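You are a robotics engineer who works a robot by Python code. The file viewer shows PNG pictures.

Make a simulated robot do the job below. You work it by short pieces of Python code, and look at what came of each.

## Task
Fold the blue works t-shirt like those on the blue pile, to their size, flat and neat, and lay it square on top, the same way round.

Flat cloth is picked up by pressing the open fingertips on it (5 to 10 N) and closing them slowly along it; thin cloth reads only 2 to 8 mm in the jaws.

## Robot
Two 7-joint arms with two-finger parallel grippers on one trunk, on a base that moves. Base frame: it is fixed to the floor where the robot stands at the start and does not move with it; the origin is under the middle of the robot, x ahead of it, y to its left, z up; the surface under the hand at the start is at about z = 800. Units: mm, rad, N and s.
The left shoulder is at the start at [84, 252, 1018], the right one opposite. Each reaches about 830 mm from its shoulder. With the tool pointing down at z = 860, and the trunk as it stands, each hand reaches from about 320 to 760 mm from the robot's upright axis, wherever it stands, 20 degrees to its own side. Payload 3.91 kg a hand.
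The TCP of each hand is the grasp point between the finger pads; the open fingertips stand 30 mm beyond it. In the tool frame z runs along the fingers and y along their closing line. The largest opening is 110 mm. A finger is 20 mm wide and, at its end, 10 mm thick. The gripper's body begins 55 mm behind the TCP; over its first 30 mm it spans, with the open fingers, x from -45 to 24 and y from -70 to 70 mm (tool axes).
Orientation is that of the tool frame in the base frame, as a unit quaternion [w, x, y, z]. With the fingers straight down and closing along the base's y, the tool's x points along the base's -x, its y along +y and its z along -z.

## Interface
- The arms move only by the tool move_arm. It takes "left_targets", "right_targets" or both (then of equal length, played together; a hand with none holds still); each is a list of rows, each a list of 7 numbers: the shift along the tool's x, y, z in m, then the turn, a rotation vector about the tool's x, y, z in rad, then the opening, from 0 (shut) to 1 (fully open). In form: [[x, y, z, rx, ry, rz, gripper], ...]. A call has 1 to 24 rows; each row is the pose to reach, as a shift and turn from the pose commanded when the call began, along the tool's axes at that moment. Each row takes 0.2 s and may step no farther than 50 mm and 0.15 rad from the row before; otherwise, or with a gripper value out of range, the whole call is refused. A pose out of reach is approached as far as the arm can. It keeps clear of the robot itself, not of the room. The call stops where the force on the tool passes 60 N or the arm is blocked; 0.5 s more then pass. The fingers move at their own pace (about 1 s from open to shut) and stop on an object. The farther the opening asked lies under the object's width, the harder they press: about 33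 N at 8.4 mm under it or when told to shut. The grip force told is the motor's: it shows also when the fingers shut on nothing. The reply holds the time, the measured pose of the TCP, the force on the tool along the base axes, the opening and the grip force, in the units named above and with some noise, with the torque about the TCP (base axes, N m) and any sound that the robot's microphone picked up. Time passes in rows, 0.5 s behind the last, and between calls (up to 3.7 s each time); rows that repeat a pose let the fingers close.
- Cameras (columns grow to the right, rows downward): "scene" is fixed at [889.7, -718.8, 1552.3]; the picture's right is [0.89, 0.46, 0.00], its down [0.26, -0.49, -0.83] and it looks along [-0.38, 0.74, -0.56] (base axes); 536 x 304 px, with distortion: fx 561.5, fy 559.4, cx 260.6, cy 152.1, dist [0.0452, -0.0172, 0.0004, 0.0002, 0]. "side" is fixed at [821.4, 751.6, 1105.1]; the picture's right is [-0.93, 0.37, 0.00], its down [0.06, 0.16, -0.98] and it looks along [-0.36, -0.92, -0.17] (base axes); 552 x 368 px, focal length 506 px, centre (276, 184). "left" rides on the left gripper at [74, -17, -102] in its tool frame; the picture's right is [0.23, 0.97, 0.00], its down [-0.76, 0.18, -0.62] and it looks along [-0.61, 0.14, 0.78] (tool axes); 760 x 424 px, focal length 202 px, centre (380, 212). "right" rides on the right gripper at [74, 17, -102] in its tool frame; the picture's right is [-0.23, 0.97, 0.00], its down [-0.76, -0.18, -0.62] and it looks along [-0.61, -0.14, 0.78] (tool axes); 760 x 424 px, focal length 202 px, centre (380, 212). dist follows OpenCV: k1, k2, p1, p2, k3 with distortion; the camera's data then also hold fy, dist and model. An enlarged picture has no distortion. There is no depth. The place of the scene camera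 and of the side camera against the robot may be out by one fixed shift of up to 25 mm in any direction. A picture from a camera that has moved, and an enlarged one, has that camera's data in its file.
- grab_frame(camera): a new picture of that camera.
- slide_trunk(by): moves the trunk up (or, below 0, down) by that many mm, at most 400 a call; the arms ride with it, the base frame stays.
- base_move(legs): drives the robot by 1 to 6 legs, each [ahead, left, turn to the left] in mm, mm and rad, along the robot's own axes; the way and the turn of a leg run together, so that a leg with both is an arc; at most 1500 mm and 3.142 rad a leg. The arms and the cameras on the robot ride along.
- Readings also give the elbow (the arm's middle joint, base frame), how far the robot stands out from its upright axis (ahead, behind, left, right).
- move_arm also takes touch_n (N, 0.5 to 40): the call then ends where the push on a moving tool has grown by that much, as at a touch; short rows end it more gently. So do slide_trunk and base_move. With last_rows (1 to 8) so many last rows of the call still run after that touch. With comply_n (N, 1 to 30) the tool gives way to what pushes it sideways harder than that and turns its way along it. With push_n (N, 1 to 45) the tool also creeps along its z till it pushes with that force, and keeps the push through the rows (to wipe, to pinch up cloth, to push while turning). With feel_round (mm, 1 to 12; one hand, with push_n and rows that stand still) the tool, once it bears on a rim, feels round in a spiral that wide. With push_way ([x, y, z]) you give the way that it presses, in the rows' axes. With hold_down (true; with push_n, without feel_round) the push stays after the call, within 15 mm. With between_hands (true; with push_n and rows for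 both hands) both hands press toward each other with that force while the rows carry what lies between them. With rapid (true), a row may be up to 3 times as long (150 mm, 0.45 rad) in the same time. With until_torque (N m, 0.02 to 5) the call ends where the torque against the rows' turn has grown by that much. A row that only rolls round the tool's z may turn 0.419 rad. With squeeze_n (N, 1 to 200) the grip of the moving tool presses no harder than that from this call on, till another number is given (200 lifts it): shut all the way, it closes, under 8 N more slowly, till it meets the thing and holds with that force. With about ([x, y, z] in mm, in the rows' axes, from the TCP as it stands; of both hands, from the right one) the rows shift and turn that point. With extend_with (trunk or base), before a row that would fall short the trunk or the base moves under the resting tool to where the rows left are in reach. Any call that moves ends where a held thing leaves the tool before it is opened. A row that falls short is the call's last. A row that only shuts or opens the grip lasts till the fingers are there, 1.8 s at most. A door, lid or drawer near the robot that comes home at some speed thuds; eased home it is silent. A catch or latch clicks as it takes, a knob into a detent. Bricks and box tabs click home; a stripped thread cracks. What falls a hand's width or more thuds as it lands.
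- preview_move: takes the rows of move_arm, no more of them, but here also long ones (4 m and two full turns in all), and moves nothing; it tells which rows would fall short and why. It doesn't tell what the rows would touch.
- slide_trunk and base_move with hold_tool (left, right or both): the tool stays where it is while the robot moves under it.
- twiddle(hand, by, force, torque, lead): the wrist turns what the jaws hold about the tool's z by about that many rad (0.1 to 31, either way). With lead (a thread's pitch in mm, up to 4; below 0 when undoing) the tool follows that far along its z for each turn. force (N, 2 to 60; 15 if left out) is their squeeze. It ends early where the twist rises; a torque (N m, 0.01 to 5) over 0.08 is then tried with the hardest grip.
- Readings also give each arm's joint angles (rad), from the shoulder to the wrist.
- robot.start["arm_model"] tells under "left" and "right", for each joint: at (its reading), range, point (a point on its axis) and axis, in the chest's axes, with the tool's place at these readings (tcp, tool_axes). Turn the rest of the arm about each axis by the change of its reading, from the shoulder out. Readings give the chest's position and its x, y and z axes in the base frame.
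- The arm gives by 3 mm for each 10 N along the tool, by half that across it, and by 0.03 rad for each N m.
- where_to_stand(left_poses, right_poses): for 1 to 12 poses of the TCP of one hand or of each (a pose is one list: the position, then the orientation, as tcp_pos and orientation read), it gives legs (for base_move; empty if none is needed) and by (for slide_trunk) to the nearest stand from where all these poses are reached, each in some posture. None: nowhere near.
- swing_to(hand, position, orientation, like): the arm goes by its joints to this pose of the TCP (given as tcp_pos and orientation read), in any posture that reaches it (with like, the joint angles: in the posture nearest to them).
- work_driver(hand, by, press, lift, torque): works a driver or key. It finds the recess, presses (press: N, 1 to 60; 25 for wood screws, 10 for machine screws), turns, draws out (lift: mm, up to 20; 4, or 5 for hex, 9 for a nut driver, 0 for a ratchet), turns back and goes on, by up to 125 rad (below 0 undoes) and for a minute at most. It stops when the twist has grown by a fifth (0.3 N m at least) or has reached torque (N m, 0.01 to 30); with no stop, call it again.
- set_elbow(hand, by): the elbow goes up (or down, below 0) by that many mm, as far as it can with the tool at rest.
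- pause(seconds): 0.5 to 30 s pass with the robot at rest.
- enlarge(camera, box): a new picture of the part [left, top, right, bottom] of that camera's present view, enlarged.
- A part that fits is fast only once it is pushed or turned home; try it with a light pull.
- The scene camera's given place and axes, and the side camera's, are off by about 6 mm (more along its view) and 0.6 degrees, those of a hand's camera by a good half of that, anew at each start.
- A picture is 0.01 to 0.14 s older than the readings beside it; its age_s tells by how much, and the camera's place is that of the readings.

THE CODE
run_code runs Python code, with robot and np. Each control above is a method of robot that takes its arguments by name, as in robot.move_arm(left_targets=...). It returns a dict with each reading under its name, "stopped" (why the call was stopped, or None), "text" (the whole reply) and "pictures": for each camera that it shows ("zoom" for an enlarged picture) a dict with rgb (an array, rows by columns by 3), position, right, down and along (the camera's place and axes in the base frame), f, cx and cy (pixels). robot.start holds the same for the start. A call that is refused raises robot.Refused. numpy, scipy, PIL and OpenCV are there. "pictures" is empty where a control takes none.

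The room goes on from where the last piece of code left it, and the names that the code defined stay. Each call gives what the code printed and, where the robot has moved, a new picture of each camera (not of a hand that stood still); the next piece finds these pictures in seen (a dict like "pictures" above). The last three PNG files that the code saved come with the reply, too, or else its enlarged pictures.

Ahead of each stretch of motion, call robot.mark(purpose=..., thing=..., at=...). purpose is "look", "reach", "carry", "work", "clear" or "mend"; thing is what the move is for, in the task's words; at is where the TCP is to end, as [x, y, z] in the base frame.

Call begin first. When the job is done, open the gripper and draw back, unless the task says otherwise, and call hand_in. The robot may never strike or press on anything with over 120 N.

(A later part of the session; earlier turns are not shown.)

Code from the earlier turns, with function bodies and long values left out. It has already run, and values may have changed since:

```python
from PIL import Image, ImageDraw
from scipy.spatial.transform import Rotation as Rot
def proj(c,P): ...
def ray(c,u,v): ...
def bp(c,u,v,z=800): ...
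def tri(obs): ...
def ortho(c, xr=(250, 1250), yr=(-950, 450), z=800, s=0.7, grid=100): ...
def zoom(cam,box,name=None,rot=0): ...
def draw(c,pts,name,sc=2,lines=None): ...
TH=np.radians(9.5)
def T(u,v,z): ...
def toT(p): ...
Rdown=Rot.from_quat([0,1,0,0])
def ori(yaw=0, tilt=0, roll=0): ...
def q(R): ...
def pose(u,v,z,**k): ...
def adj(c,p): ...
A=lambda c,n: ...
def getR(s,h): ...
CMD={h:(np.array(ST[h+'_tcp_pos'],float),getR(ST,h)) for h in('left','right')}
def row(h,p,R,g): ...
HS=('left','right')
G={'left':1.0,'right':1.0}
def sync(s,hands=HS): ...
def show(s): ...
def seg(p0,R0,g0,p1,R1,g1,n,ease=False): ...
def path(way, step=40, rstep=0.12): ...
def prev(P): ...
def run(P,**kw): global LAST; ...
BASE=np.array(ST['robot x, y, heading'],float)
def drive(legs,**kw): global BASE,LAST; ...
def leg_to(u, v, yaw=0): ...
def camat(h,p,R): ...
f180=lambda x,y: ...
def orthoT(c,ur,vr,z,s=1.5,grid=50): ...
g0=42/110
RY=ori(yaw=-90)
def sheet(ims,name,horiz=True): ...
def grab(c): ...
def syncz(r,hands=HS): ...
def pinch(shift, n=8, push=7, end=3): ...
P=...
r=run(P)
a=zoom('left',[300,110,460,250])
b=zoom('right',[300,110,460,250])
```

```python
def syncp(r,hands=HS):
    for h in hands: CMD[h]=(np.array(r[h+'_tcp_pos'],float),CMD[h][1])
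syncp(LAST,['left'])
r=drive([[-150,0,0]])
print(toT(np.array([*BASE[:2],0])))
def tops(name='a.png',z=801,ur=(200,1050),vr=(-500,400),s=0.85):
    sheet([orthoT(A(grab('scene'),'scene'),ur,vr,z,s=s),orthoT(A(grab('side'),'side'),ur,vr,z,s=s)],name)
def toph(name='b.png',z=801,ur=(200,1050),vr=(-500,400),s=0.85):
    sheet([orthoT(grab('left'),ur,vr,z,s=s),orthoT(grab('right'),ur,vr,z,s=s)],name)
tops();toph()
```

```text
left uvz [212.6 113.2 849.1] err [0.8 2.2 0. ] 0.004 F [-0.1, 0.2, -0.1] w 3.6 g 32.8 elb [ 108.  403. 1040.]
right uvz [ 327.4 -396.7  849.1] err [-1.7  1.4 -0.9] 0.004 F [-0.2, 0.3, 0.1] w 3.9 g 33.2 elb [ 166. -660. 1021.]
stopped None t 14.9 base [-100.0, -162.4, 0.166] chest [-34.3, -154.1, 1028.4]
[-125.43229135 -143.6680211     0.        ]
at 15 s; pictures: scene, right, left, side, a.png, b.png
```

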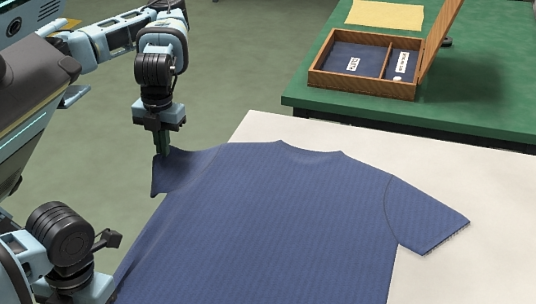

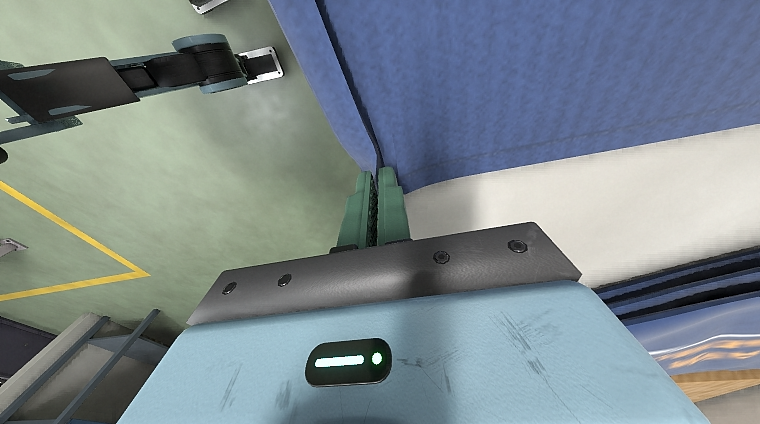

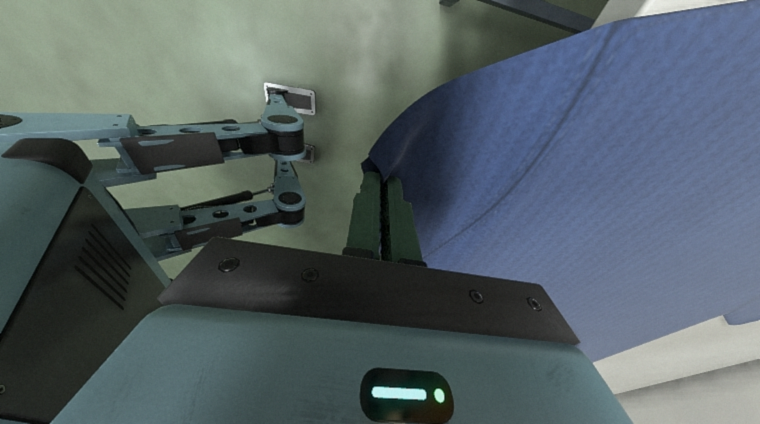

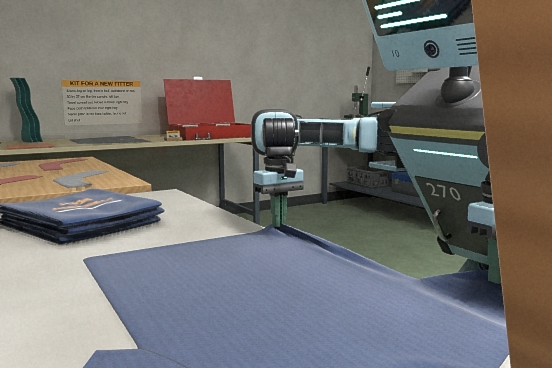

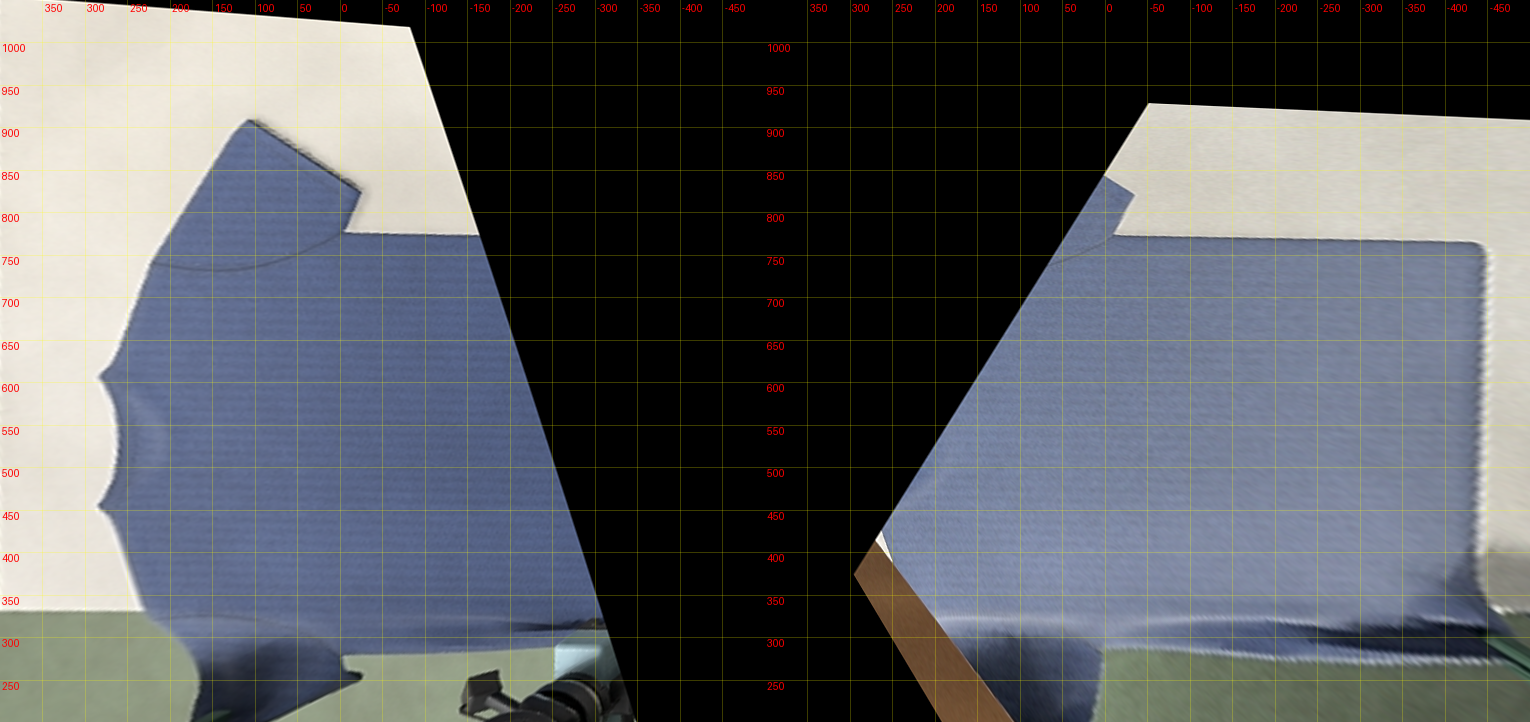

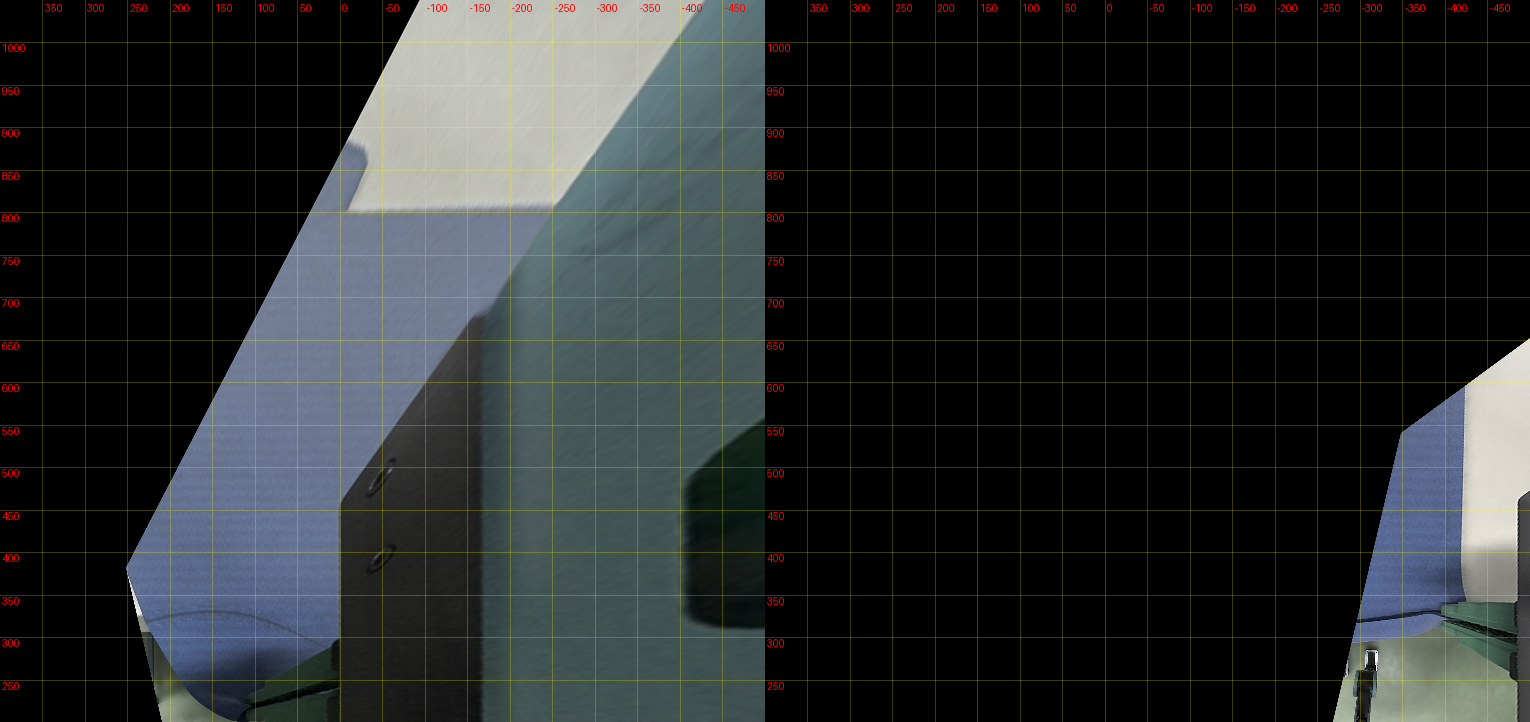

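```python
def O(yaw=-90,tilt=0,side=0):
    # tilt>0: fingers point away from the robot (+u); side>0: fingers point to +v
    return Rot.from_euler('z',TH)*Rot.from_euler('y',-np.radians(tilt))*Rot.from_euler('x',np.radians(side))*Rot.from_euler('z',np.radians(yaw))*Rdown
Z0={'left':800.5,'right':802.5}
def tip(h,u,v,ht,R,g=0.0): return (T(u,v,Z0[h]+ht)-R.apply([0,0,30]),R,g)
def arc(h,uf,a,v,s,ph,tilt,h0=18,h1=15,k=0.8,allow=8):
    # s=+1: flap goes toward +u
    t=ph/180;c=np.cos(np.radians(ph));sn=np.sin(np.radians(ph))
    base=h0+(h1-h0)*t
    return tip(h,uf-s*(a-(allow if c<0 else 5))*c,v,base+(k*a-base)*sn,O(tilt=tilt))
syncp(LAST)
robot.mark(purpose='work',thing='blue works t-shirt: fold the near side in',at=list(T(567,113,840)))
W={'left':[arc('left',390,184,113,1,p,-20*p/90) for p in range(10,91,10)],'right':[arc('right',381,59,-396.5,1,p,-20*p/90) for p in range(10,91,10)]}
P=path(W,step=35);prev(P)
r=run(P)
```

```text
9 every row is in reach
left uvz [400.6 112.5 975.3] err [ 0.4 -0.4 -0.6] 0.003 F [0.0, 0.0, -0.1] w 3.6 g 33.4 elb [ 218.  291. 1114.]
right uvz [ 390.5 -396.3  877.9] err [-0.8  0.1  0. ] 0.007 F [0.1, -0.1, -0.2] w 3.9 g 33.5 elb [ 223. -600. 1041.]
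stopped None t 17.6 base [-100.5, -162.5, 0.166] chest [-34.5, -154.2, 1028.8]
at 18 s; pictures: scene, right, left, side
```

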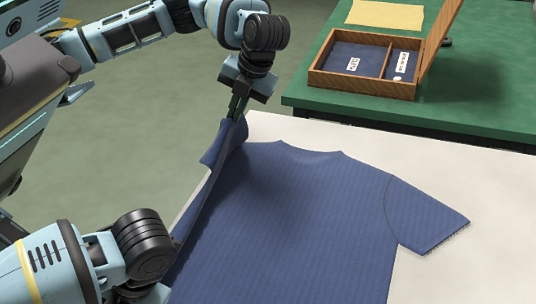

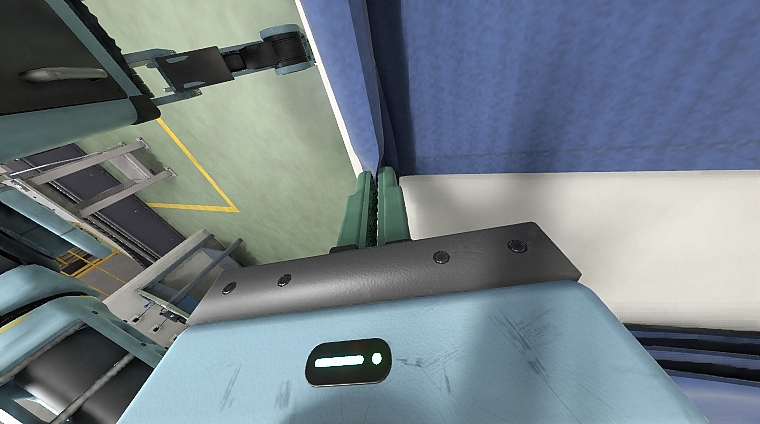

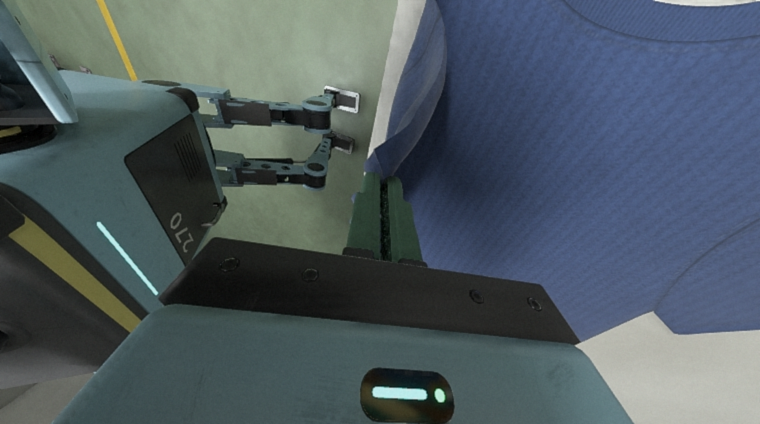

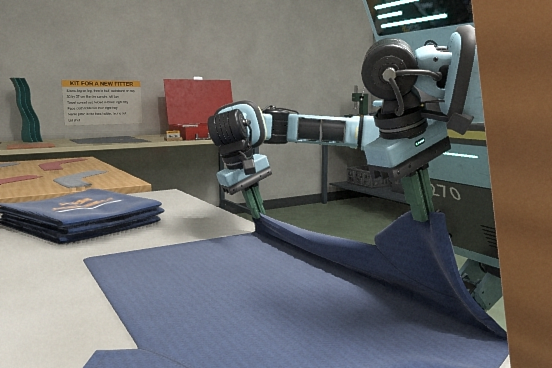

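```python
r=drive([[150,0,0]],hold_tool='both')
print(toT(np.array([*BASE[:2],0])))
toph()
W={'left':[arc('left',390,184,113,1,p,-20-20*(p-90)/90) for p in range(100,181,10)],'right':[arc('right',381,59,-396.5,1,p,-20-18*(p-90)/90) for p in range(100,181,10)]}
P=path(W,step=35);prev(P)
```

```text
left uvz [404.4 112.7 975.4] err [ 4.2  0.4 -0.5] 0.001 F [0.3, 0.3, -0.4] w 3.6 g 32.5 elb [ 301.  366. 1106.]
right uvz [ 395.  -396.5  877.9] err [3.7 0.6 0. ] 0.007 F [0.0, -0.2, -0.3] w 3.9 g 32.4 elb [ 310. -666. 1036.]
stopped None t 22.2 base [52.7, -142.1, 0.163] chest [117.8, -128.6, 1028.1]
[  28.52398641 -148.84919281    0.        ]
9 every row is in reach
at 23 s; pictures: scene, right, left, side, b.png
```

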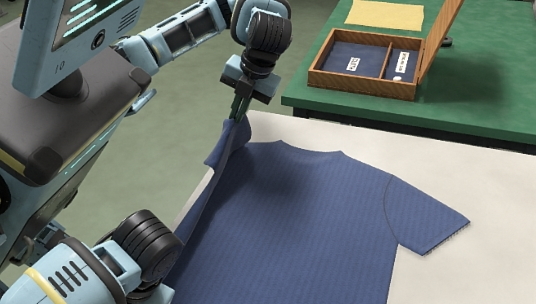

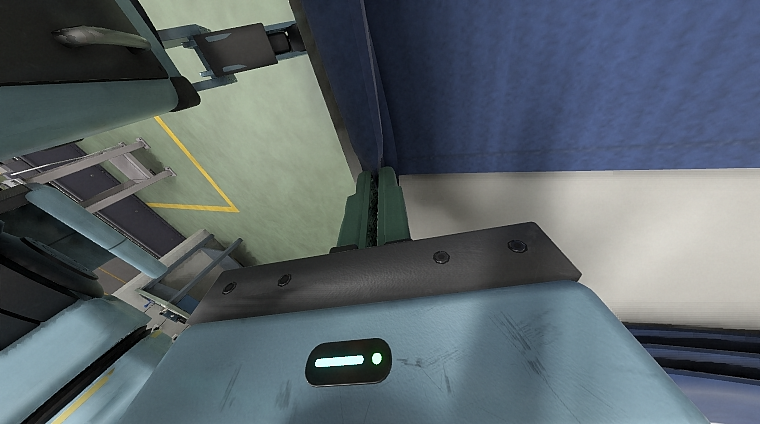

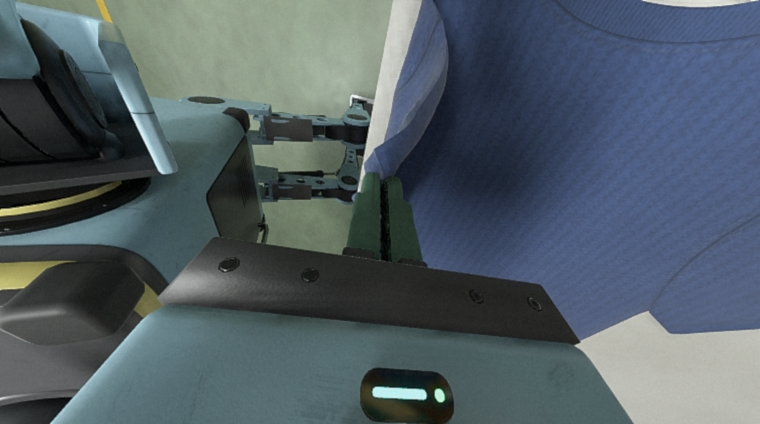

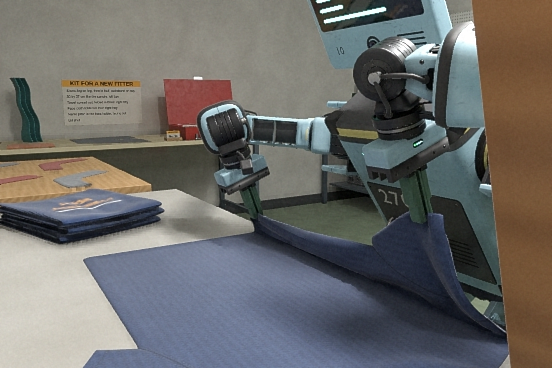

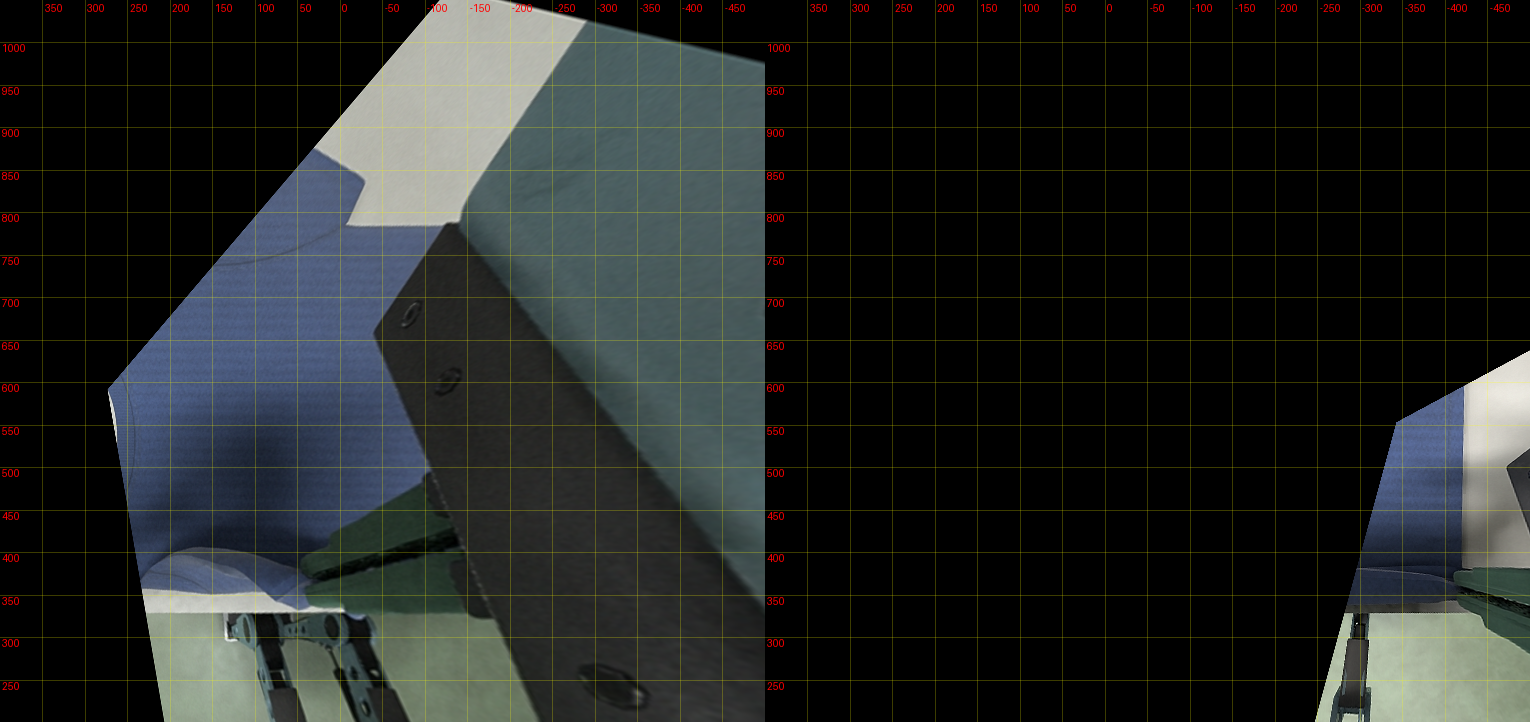

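```python
syncp(LAST)
P=path(W,step=25);r=run(P)
tops(ur=(300,950),s=0.85);toph(ur=(300,950),z=805)
```

```text
left uvz [585.6 112.9 838.5] err [ 0.3 -0.   0. ] 0.005 F [0.9, 0.0, 0.3] w 3.5 g 33.1 elb [ 424.  221. 1041.]
right uvz [ 450.9 -396.2  840.9] err [ 0.4  0.4 -0.2] 0.006 F [-0.2, -0.7, 0.2] w 3.7 g 32.4 elb [ 359. -623. 1021.]
stopped None t 27.1 base [52.7, -142.1, 0.163] chest [117.9, -128.4, 1028.6]
at 27 s; pictures: scene, right, left, side, a.png, b.png
```

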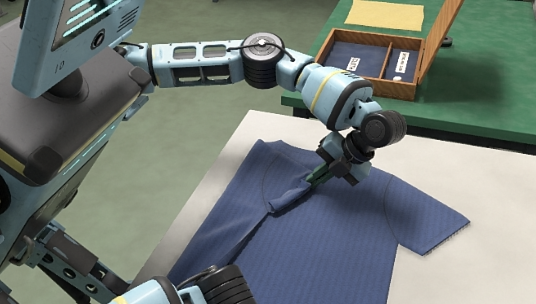

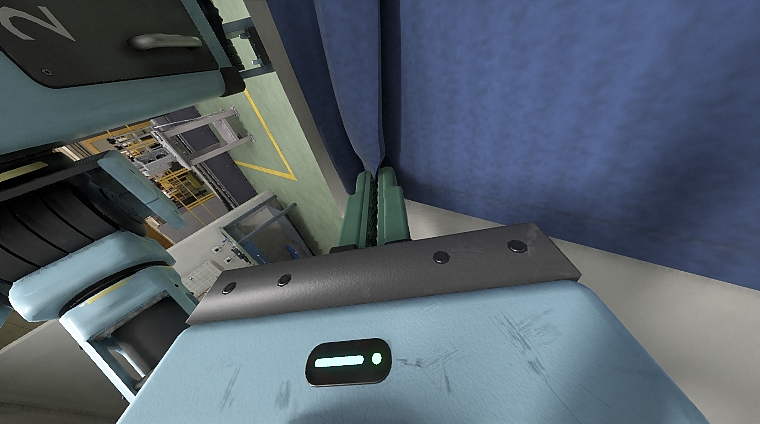

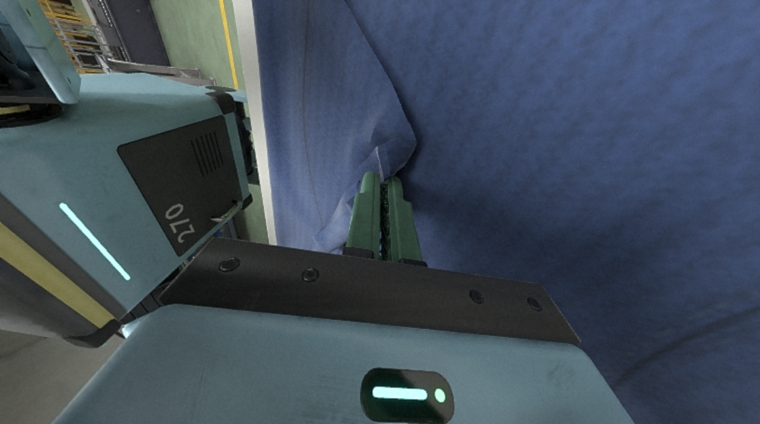

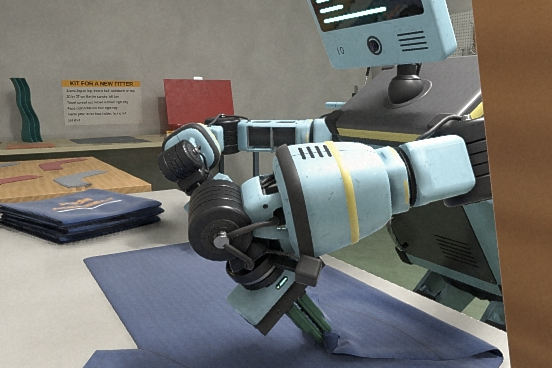

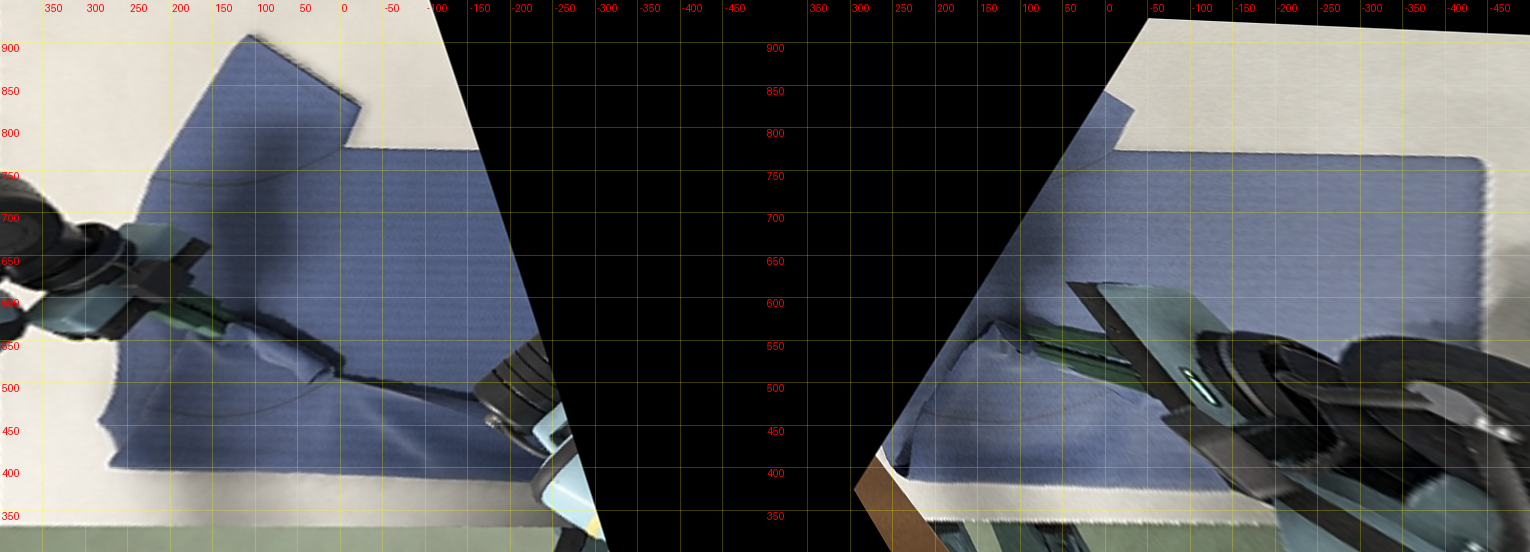

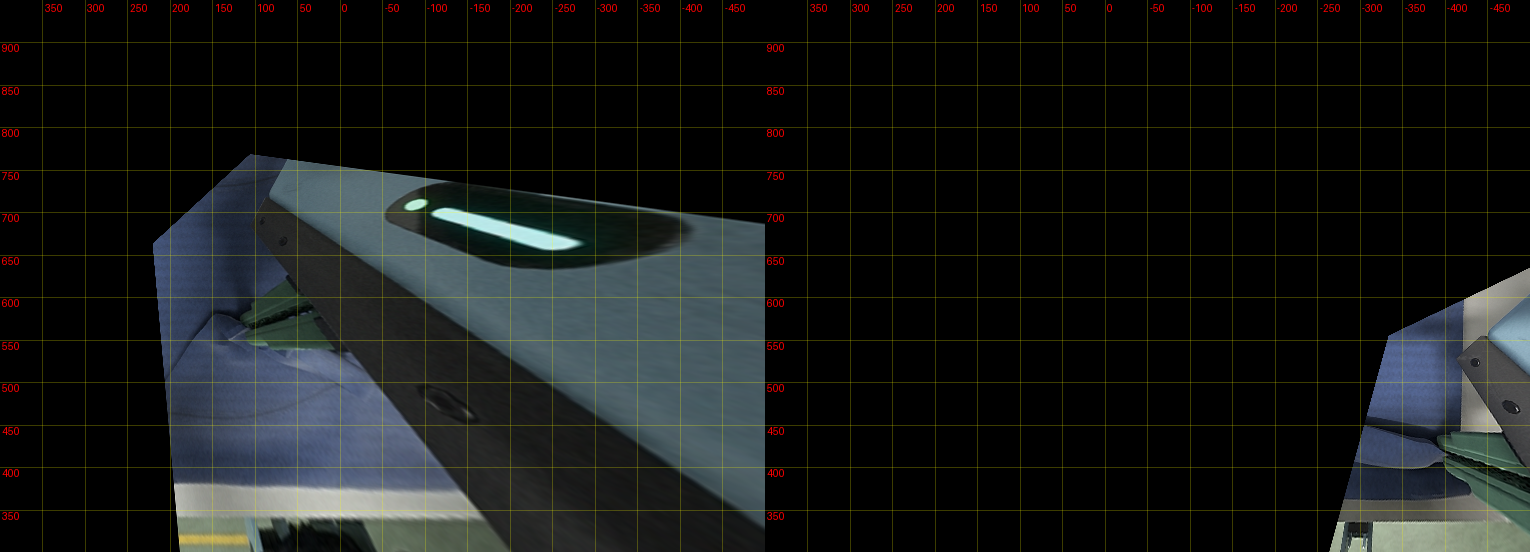

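```python
def release_way(h,g,back,extra=(0,0,0)):
    p,R=CMD[h];y=R.apply([0,1,0]);y=y*np.sign(y[2]);z=R.apply([0,0,1])
    p1=p+y*(g*110-4)/2
    return [(p,R,0.06),(p+(p1-p)*0.35,R,g*0.45),(p+(p1-p)*0.7,R,g*0.8),(p1,R,g),(p1-z*5,R,g),(p1-z*back+T(*extra),R,g)]
robot.mark(purpose='clear',thing='blue works t-shirt',at=list(T(640,113,910)))
P=path({h:release_way(h,g0,75,(15,0,0)) for h in HS},step=20)
prev(P);r=run(P)
tops(ur=(300,950),s=0.85);toph(ur=(300,950),z=803)
```

```text
10 left hand would fall short: row 9, 10 (row 9: joint 3, 6 at its end (1 is at the shoulder); short by 9.0 mm and 0.0 rad; no clear posture reaches the last pose from here; it does with the base 100.0 mm ahead and 0.0 to the left; it does with the tool turned by [0.349, -0.314, -0.244] rad about the base axes; with extend_with the robot looks for a place from which the rows are in reach)
clock: 29.6
left_tcp_pos: [588.5, 212.6, 892.3]
left_orientation: [-0.219, 0.608, 0.718, -0.259]
left_ft_force: [0.7, 0.3, 0.1]
left_moment: [0.0, 0.06, 0.0]
left_width: 41.9
left_grip_force: 0.2
left_joint angles: [2.475, 0.185, -2.564, 0.649, 2.648, -2.012, -1.372]
left_elbow: [403.9, 220.9, 1088.0]
left hand out of reach, approached as far as the arm can: row 9 (row 9: joint 3, 6 at its end (1 is at the shoulder); short by 9.0 mm and 0.0 rad)
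right_tcp_pos: [544.0, -311.6, 901.2]
right_orientation: [-0.214, 0.611, 0.721, -0.246]
right_ft_force: [-0.3, -0.7, -0.5]
right_moment: [0.08, 0.01, -0.05]
right_width: 42.1
right_grip_force: 0.1
right_joint angles: [2.454, 0.737, -1.871, 1.59, -0.871, 1.902, -0.7]
right_elbow: [464.9, -531.1, 1080.1]
left joints allow a turn about the tool's z of: [1.571, -4.363]
right joints allow a turn about the tool's z of: [4.014, -2.269]
trunk travel left (down, up): [-276.0, 238.0]
robot x, y, heading: [52.7, -142.1, 0.163]
stands out: [770.0, 320.0, 360.0, 530.0]
chest position: [118.1, -128.4, 1027.4]
chest axes: [[0.8091, 0.136, -0.5718], [-0.1658, 0.9862, 0.0], [0.5638, 0.0948, 0.8204]]
left uvz [615.5 112.6 892.3] err [-18.1  -3.5 -15.8] 0.006 F [0.7, 0.3, 0.1] w 41.9 g 0.2 elb [ 435.  151. 1088.]
right uvz [ 485.1 -397.1  901.2] err [-11.3  -2.5 -10.7] 0.009 F [-0.3, -0.7, -0.5] w 42.1 g 0.1 elb [ 371. -601. 1080.]
stopped None t 29.6 base [52.7, -142.1, 0.163] chest [118.1, -128.4, 1027.4]
at 30 s; pictures: scene, right, left, side, a.png, b.png
```

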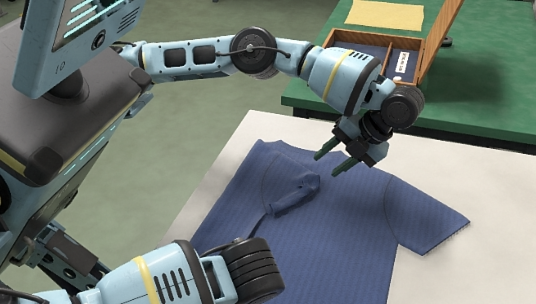

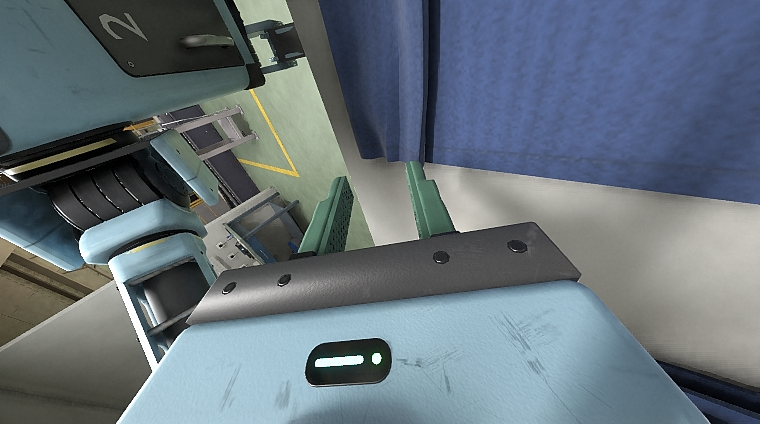

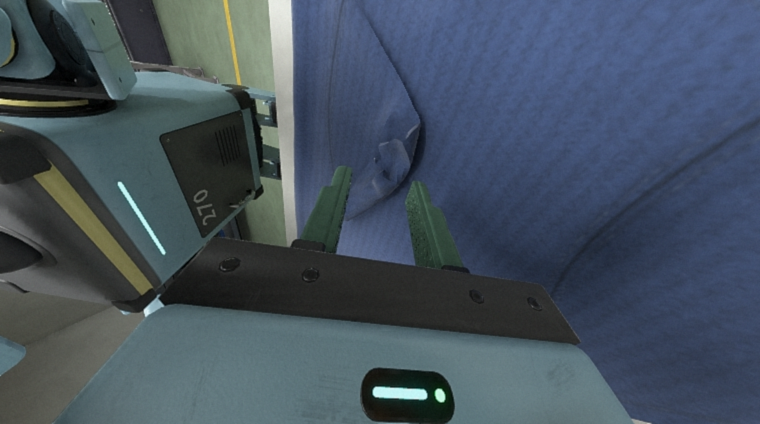

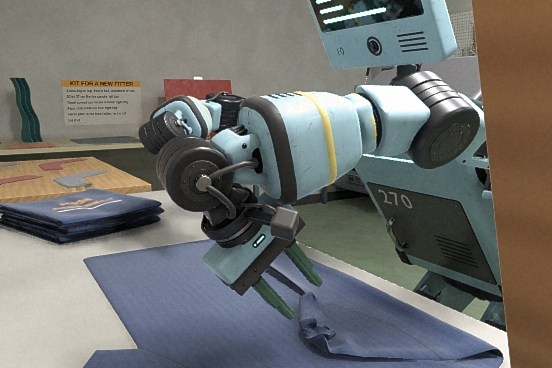

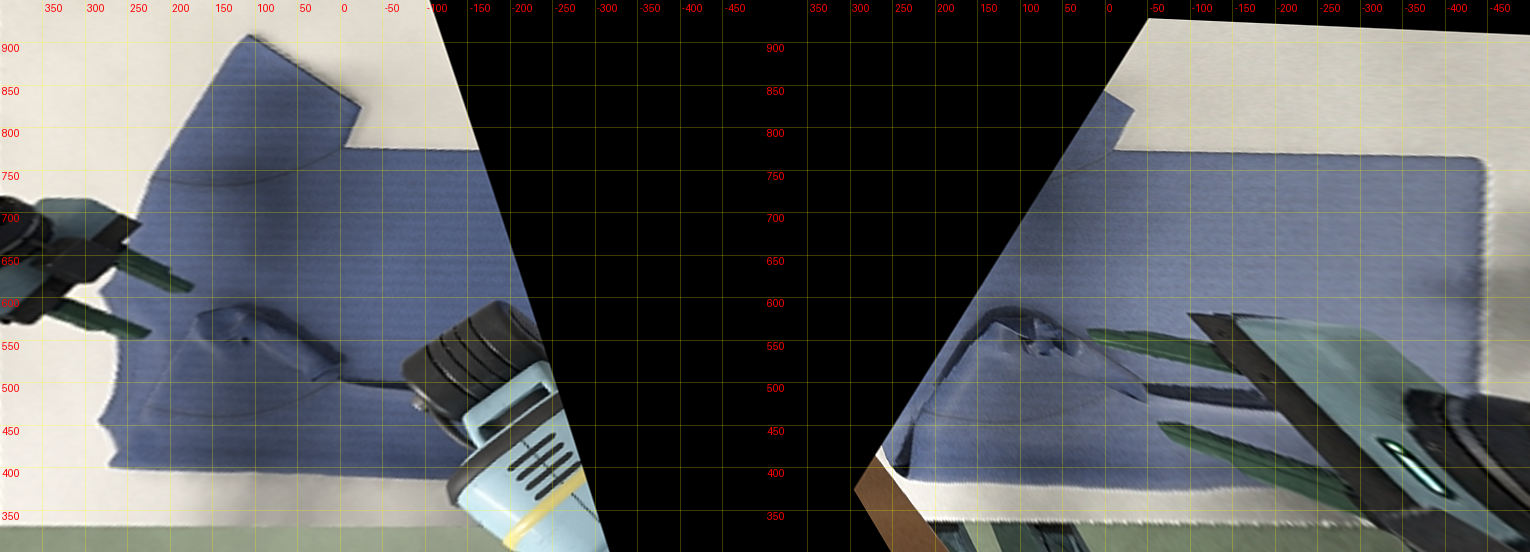

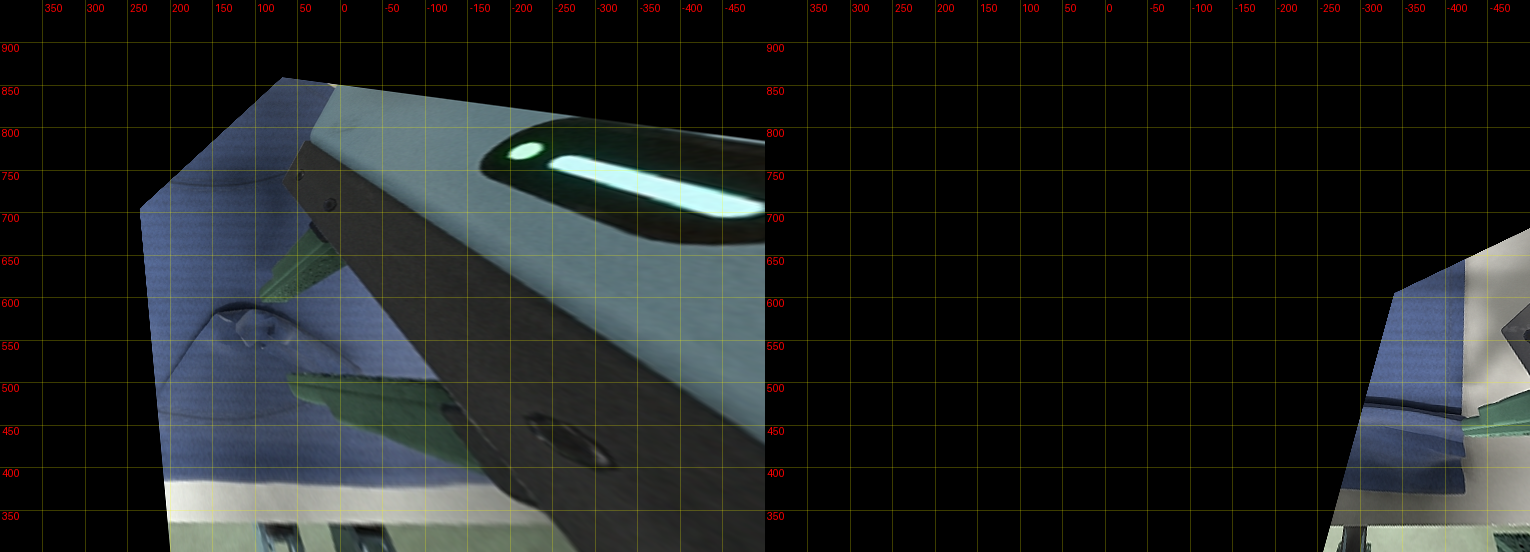

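```python
syncp(LAST)
a=zoom('left',[320,90,470,230]);b=zoom('right',[320,0,500,180])
sheet([Image.fromarray(a['rgb']).rotate(180),Image.fromarray(b['rgb']).rotate(180)],'a.png',False)
c=zoom('scene',[240,160,340,240]);d=zoom('side',[280,270,400,368])
sheet([Image.fromarray(c['rgb']),Image.fromarray(d['rgb'])],'b.png')
```

```text
at 30 s; pictures: a.png, b.png
```

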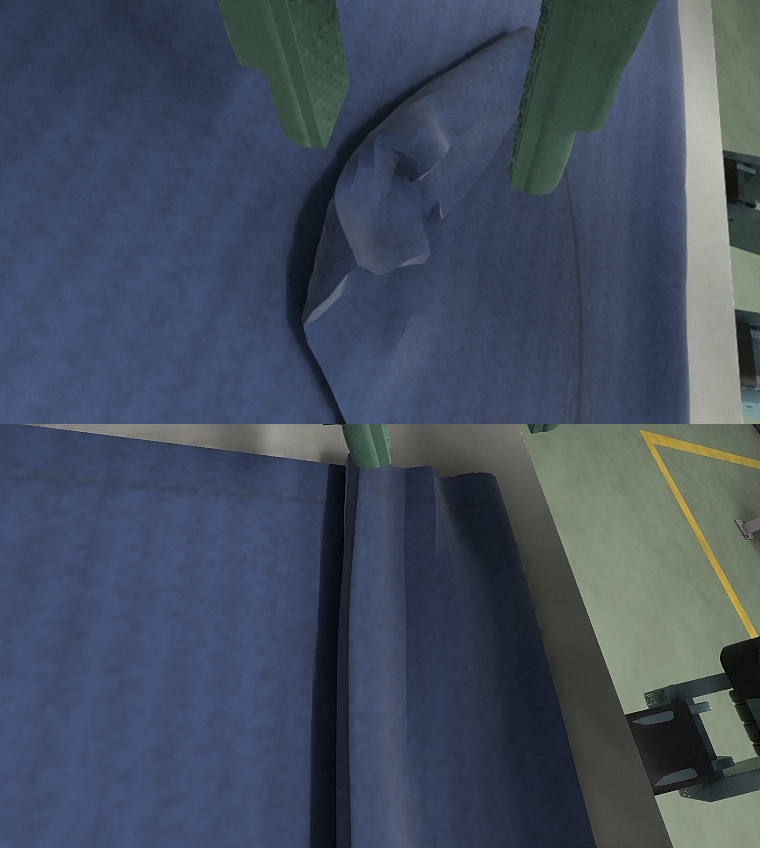

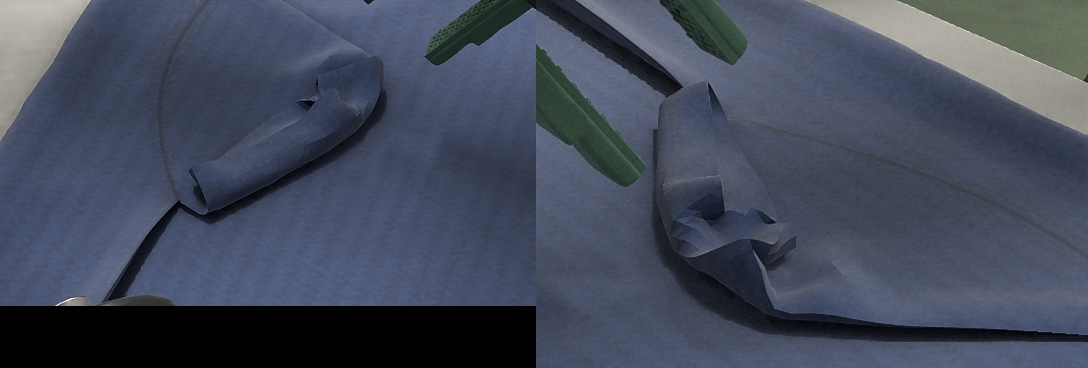

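```python
cs,ds=A(c,'scene'),A(d,'side')
for o in [[(cs,190,168),(ds,172,82),(a,*f180(528,28))],[(cs,381,60),(ds,236,313),(a,*f180(304,324))],[(cs,297,102),(ds,237,213),(a,*f180(441,216))]]:
    p,e=tri(o);print(toT(p).round(1),e)
robot.mark(purpose='work',thing='blue works t-shirt: stroke the curled edges flat',at=list(T(505,105,875)))
P=path({'left':[tip('left',500,108,50,O(yaw=-33),62/110)],'right':[tip('right',412,-355,50,O(yaw=0),70/110)]},step=30)
def chk(P):
    n=len(next(iter(P.values())));idx=np.unique(np.linspace(0,n-1,min(n,24)).round().astype(int))
    r=robot.preview_move(**{h+'_targets':[row(h,*P[h][i]) for i in idx] for h in P});print(n,r['text']);return 'every row is in reach' in r['text']
if chk(P):
    r=run(P);print(r['left_joint angles'],r['right_joint angles'])
    a=zoom('left',[290,70,490,250]);b=zoom('right',[280,70,520,250])
    sheet([Image.fromarray(a['rgb']).rotate(180),Image.fromarray(b['rgb']).rotate(180)],'a.png',False)
    d=zoom('side',[180,215,330,315],'b.png')
```

```text
[517.   -0.  825.2] [array([10.4,  8.7]), array([-16.3,   3.3]), array([-24.6, -17.3])]
[585.6 147.7 813.6] [array([2.3, 2.3]), array([ 3.9, -3.3]), array([-0.9, -0.7])]
[547.2  95.4 814.1] [array([ 1. , -1.1]), array([0.9, 5.3]), array([-4.2,  3.3])]
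14 every row is in reach
left uvz [499.7 108.  878.9] err [-0.3 -0.  -1.6] 0.004 F [-0.3, 0.2, 0.2] w 60.7 g 0.1 elb [ 317.  355. 1103.]
right uvz [ 411.8 -353.8  882.5] err [-0.3  1.1  0. ] 0.006 F [0.1, -0.2, 0.1] w 71.1 g 0.1 elb [ 323. -650. 1076.]
stopped None t 33.3 base [52.7, -142.1, 0.163] chest [118.2, -128.5, 1027.4]
[2.634, 0.925, -1.963, 2.023, 1.803, -1.433, 0.454] [2.471, 0.944, -1.688, 2.334, -1.367, 1.538, -1.763]
at 33 s; pictures: scene, right, left, side, a.png, b.png
```

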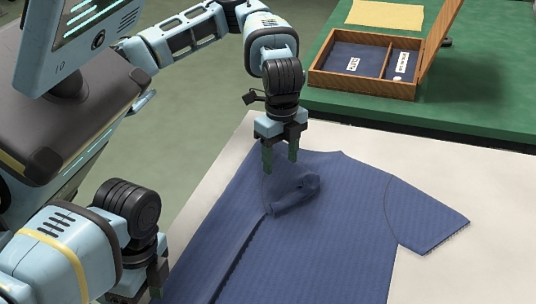

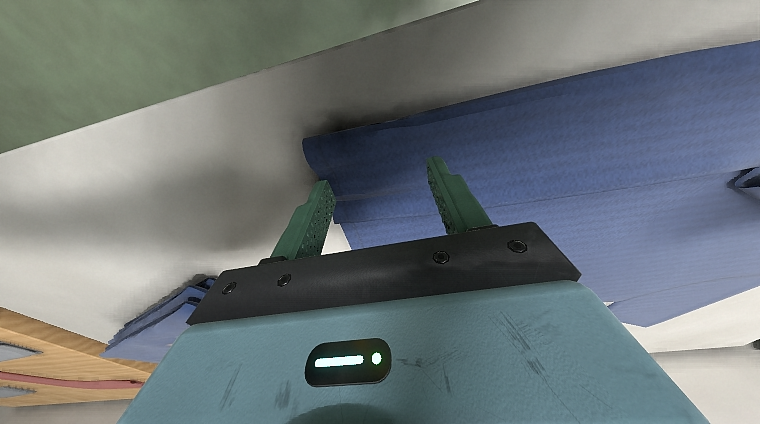

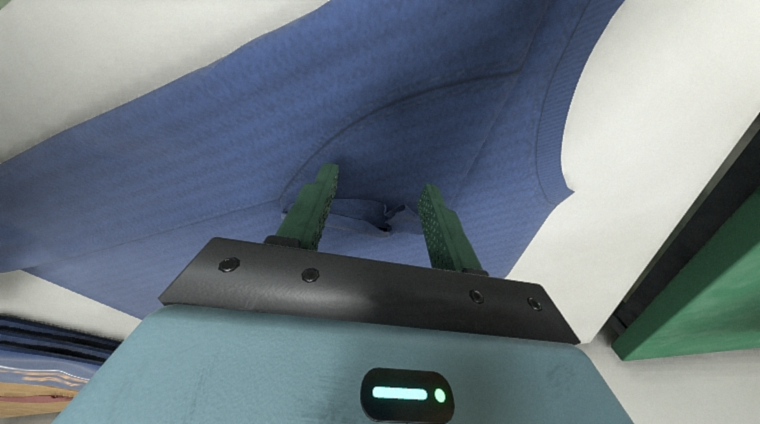

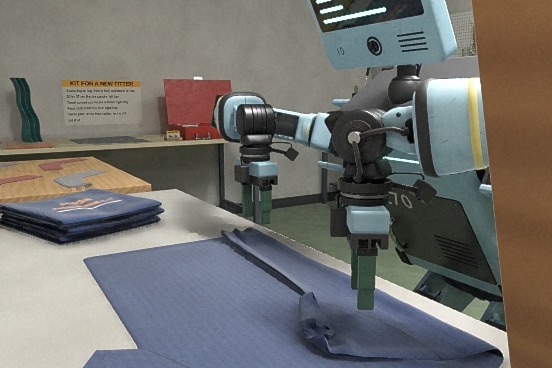

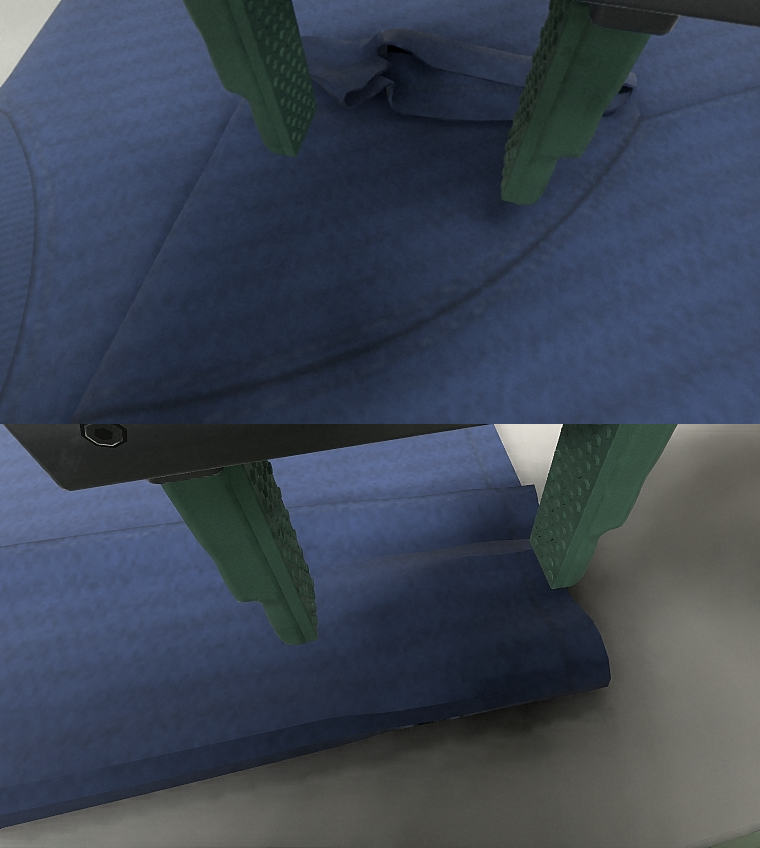

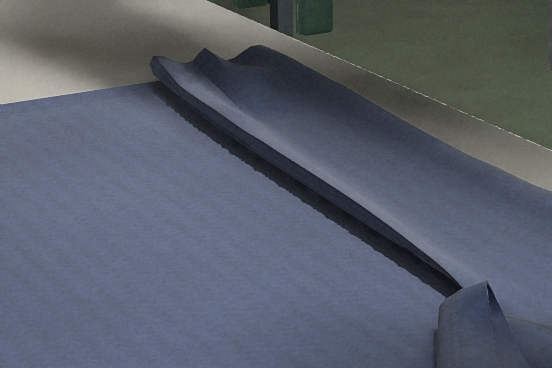

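```python
RL,RR_=O(yaw=-33),O(yaw=0);gl,gr=62/110,70/110
Lw=lambda s,ht:tip('left',500+0.84*s,108-0.54*s,ht,RL,gl)
Rw=lambda u,ht:tip('right',u,-362,ht,RR_,gr)
P=path({'left':[Lw(3,20),Lw(12,7),Lw(125,7),Lw(145,35)],'right':[Rw(412,22),Rw(420,7),Rw(495,7),Rw(515,35)]},step=12)
if chk(P):
    r=run(P)
    c=zoom('scene',[240,150,360,250]);d=zoom('side',[180,215,410,368])
    sheet([Image.fromarray(c['rgb']),Image.fromarray(d['rgb'])],'b.png')
    tops(ur=(300,950))
```

```text
18 every row is in reach
left uvz [621.9  29.9 865.1] err [ 0.   0.2 -0.4] 0.003 F [0.1, 0.2, 0.3] w 60.7 g 0.1 elb [ 405.  245. 1096.]
right uvz [ 516.1 -361.3  866.9] err [ 1.   0.8 -0.6] 0.007 F [0.0, 0.3, 0.0] w 70.1 g 0.1 elb [ 354. -625. 1063.]
stopped None t 37.3 base [52.7, -142.1, 0.163] chest [118.3, -128.4, 1028.3]
at 37 s; pictures: scene, right, left, side, b.png, a.png
```

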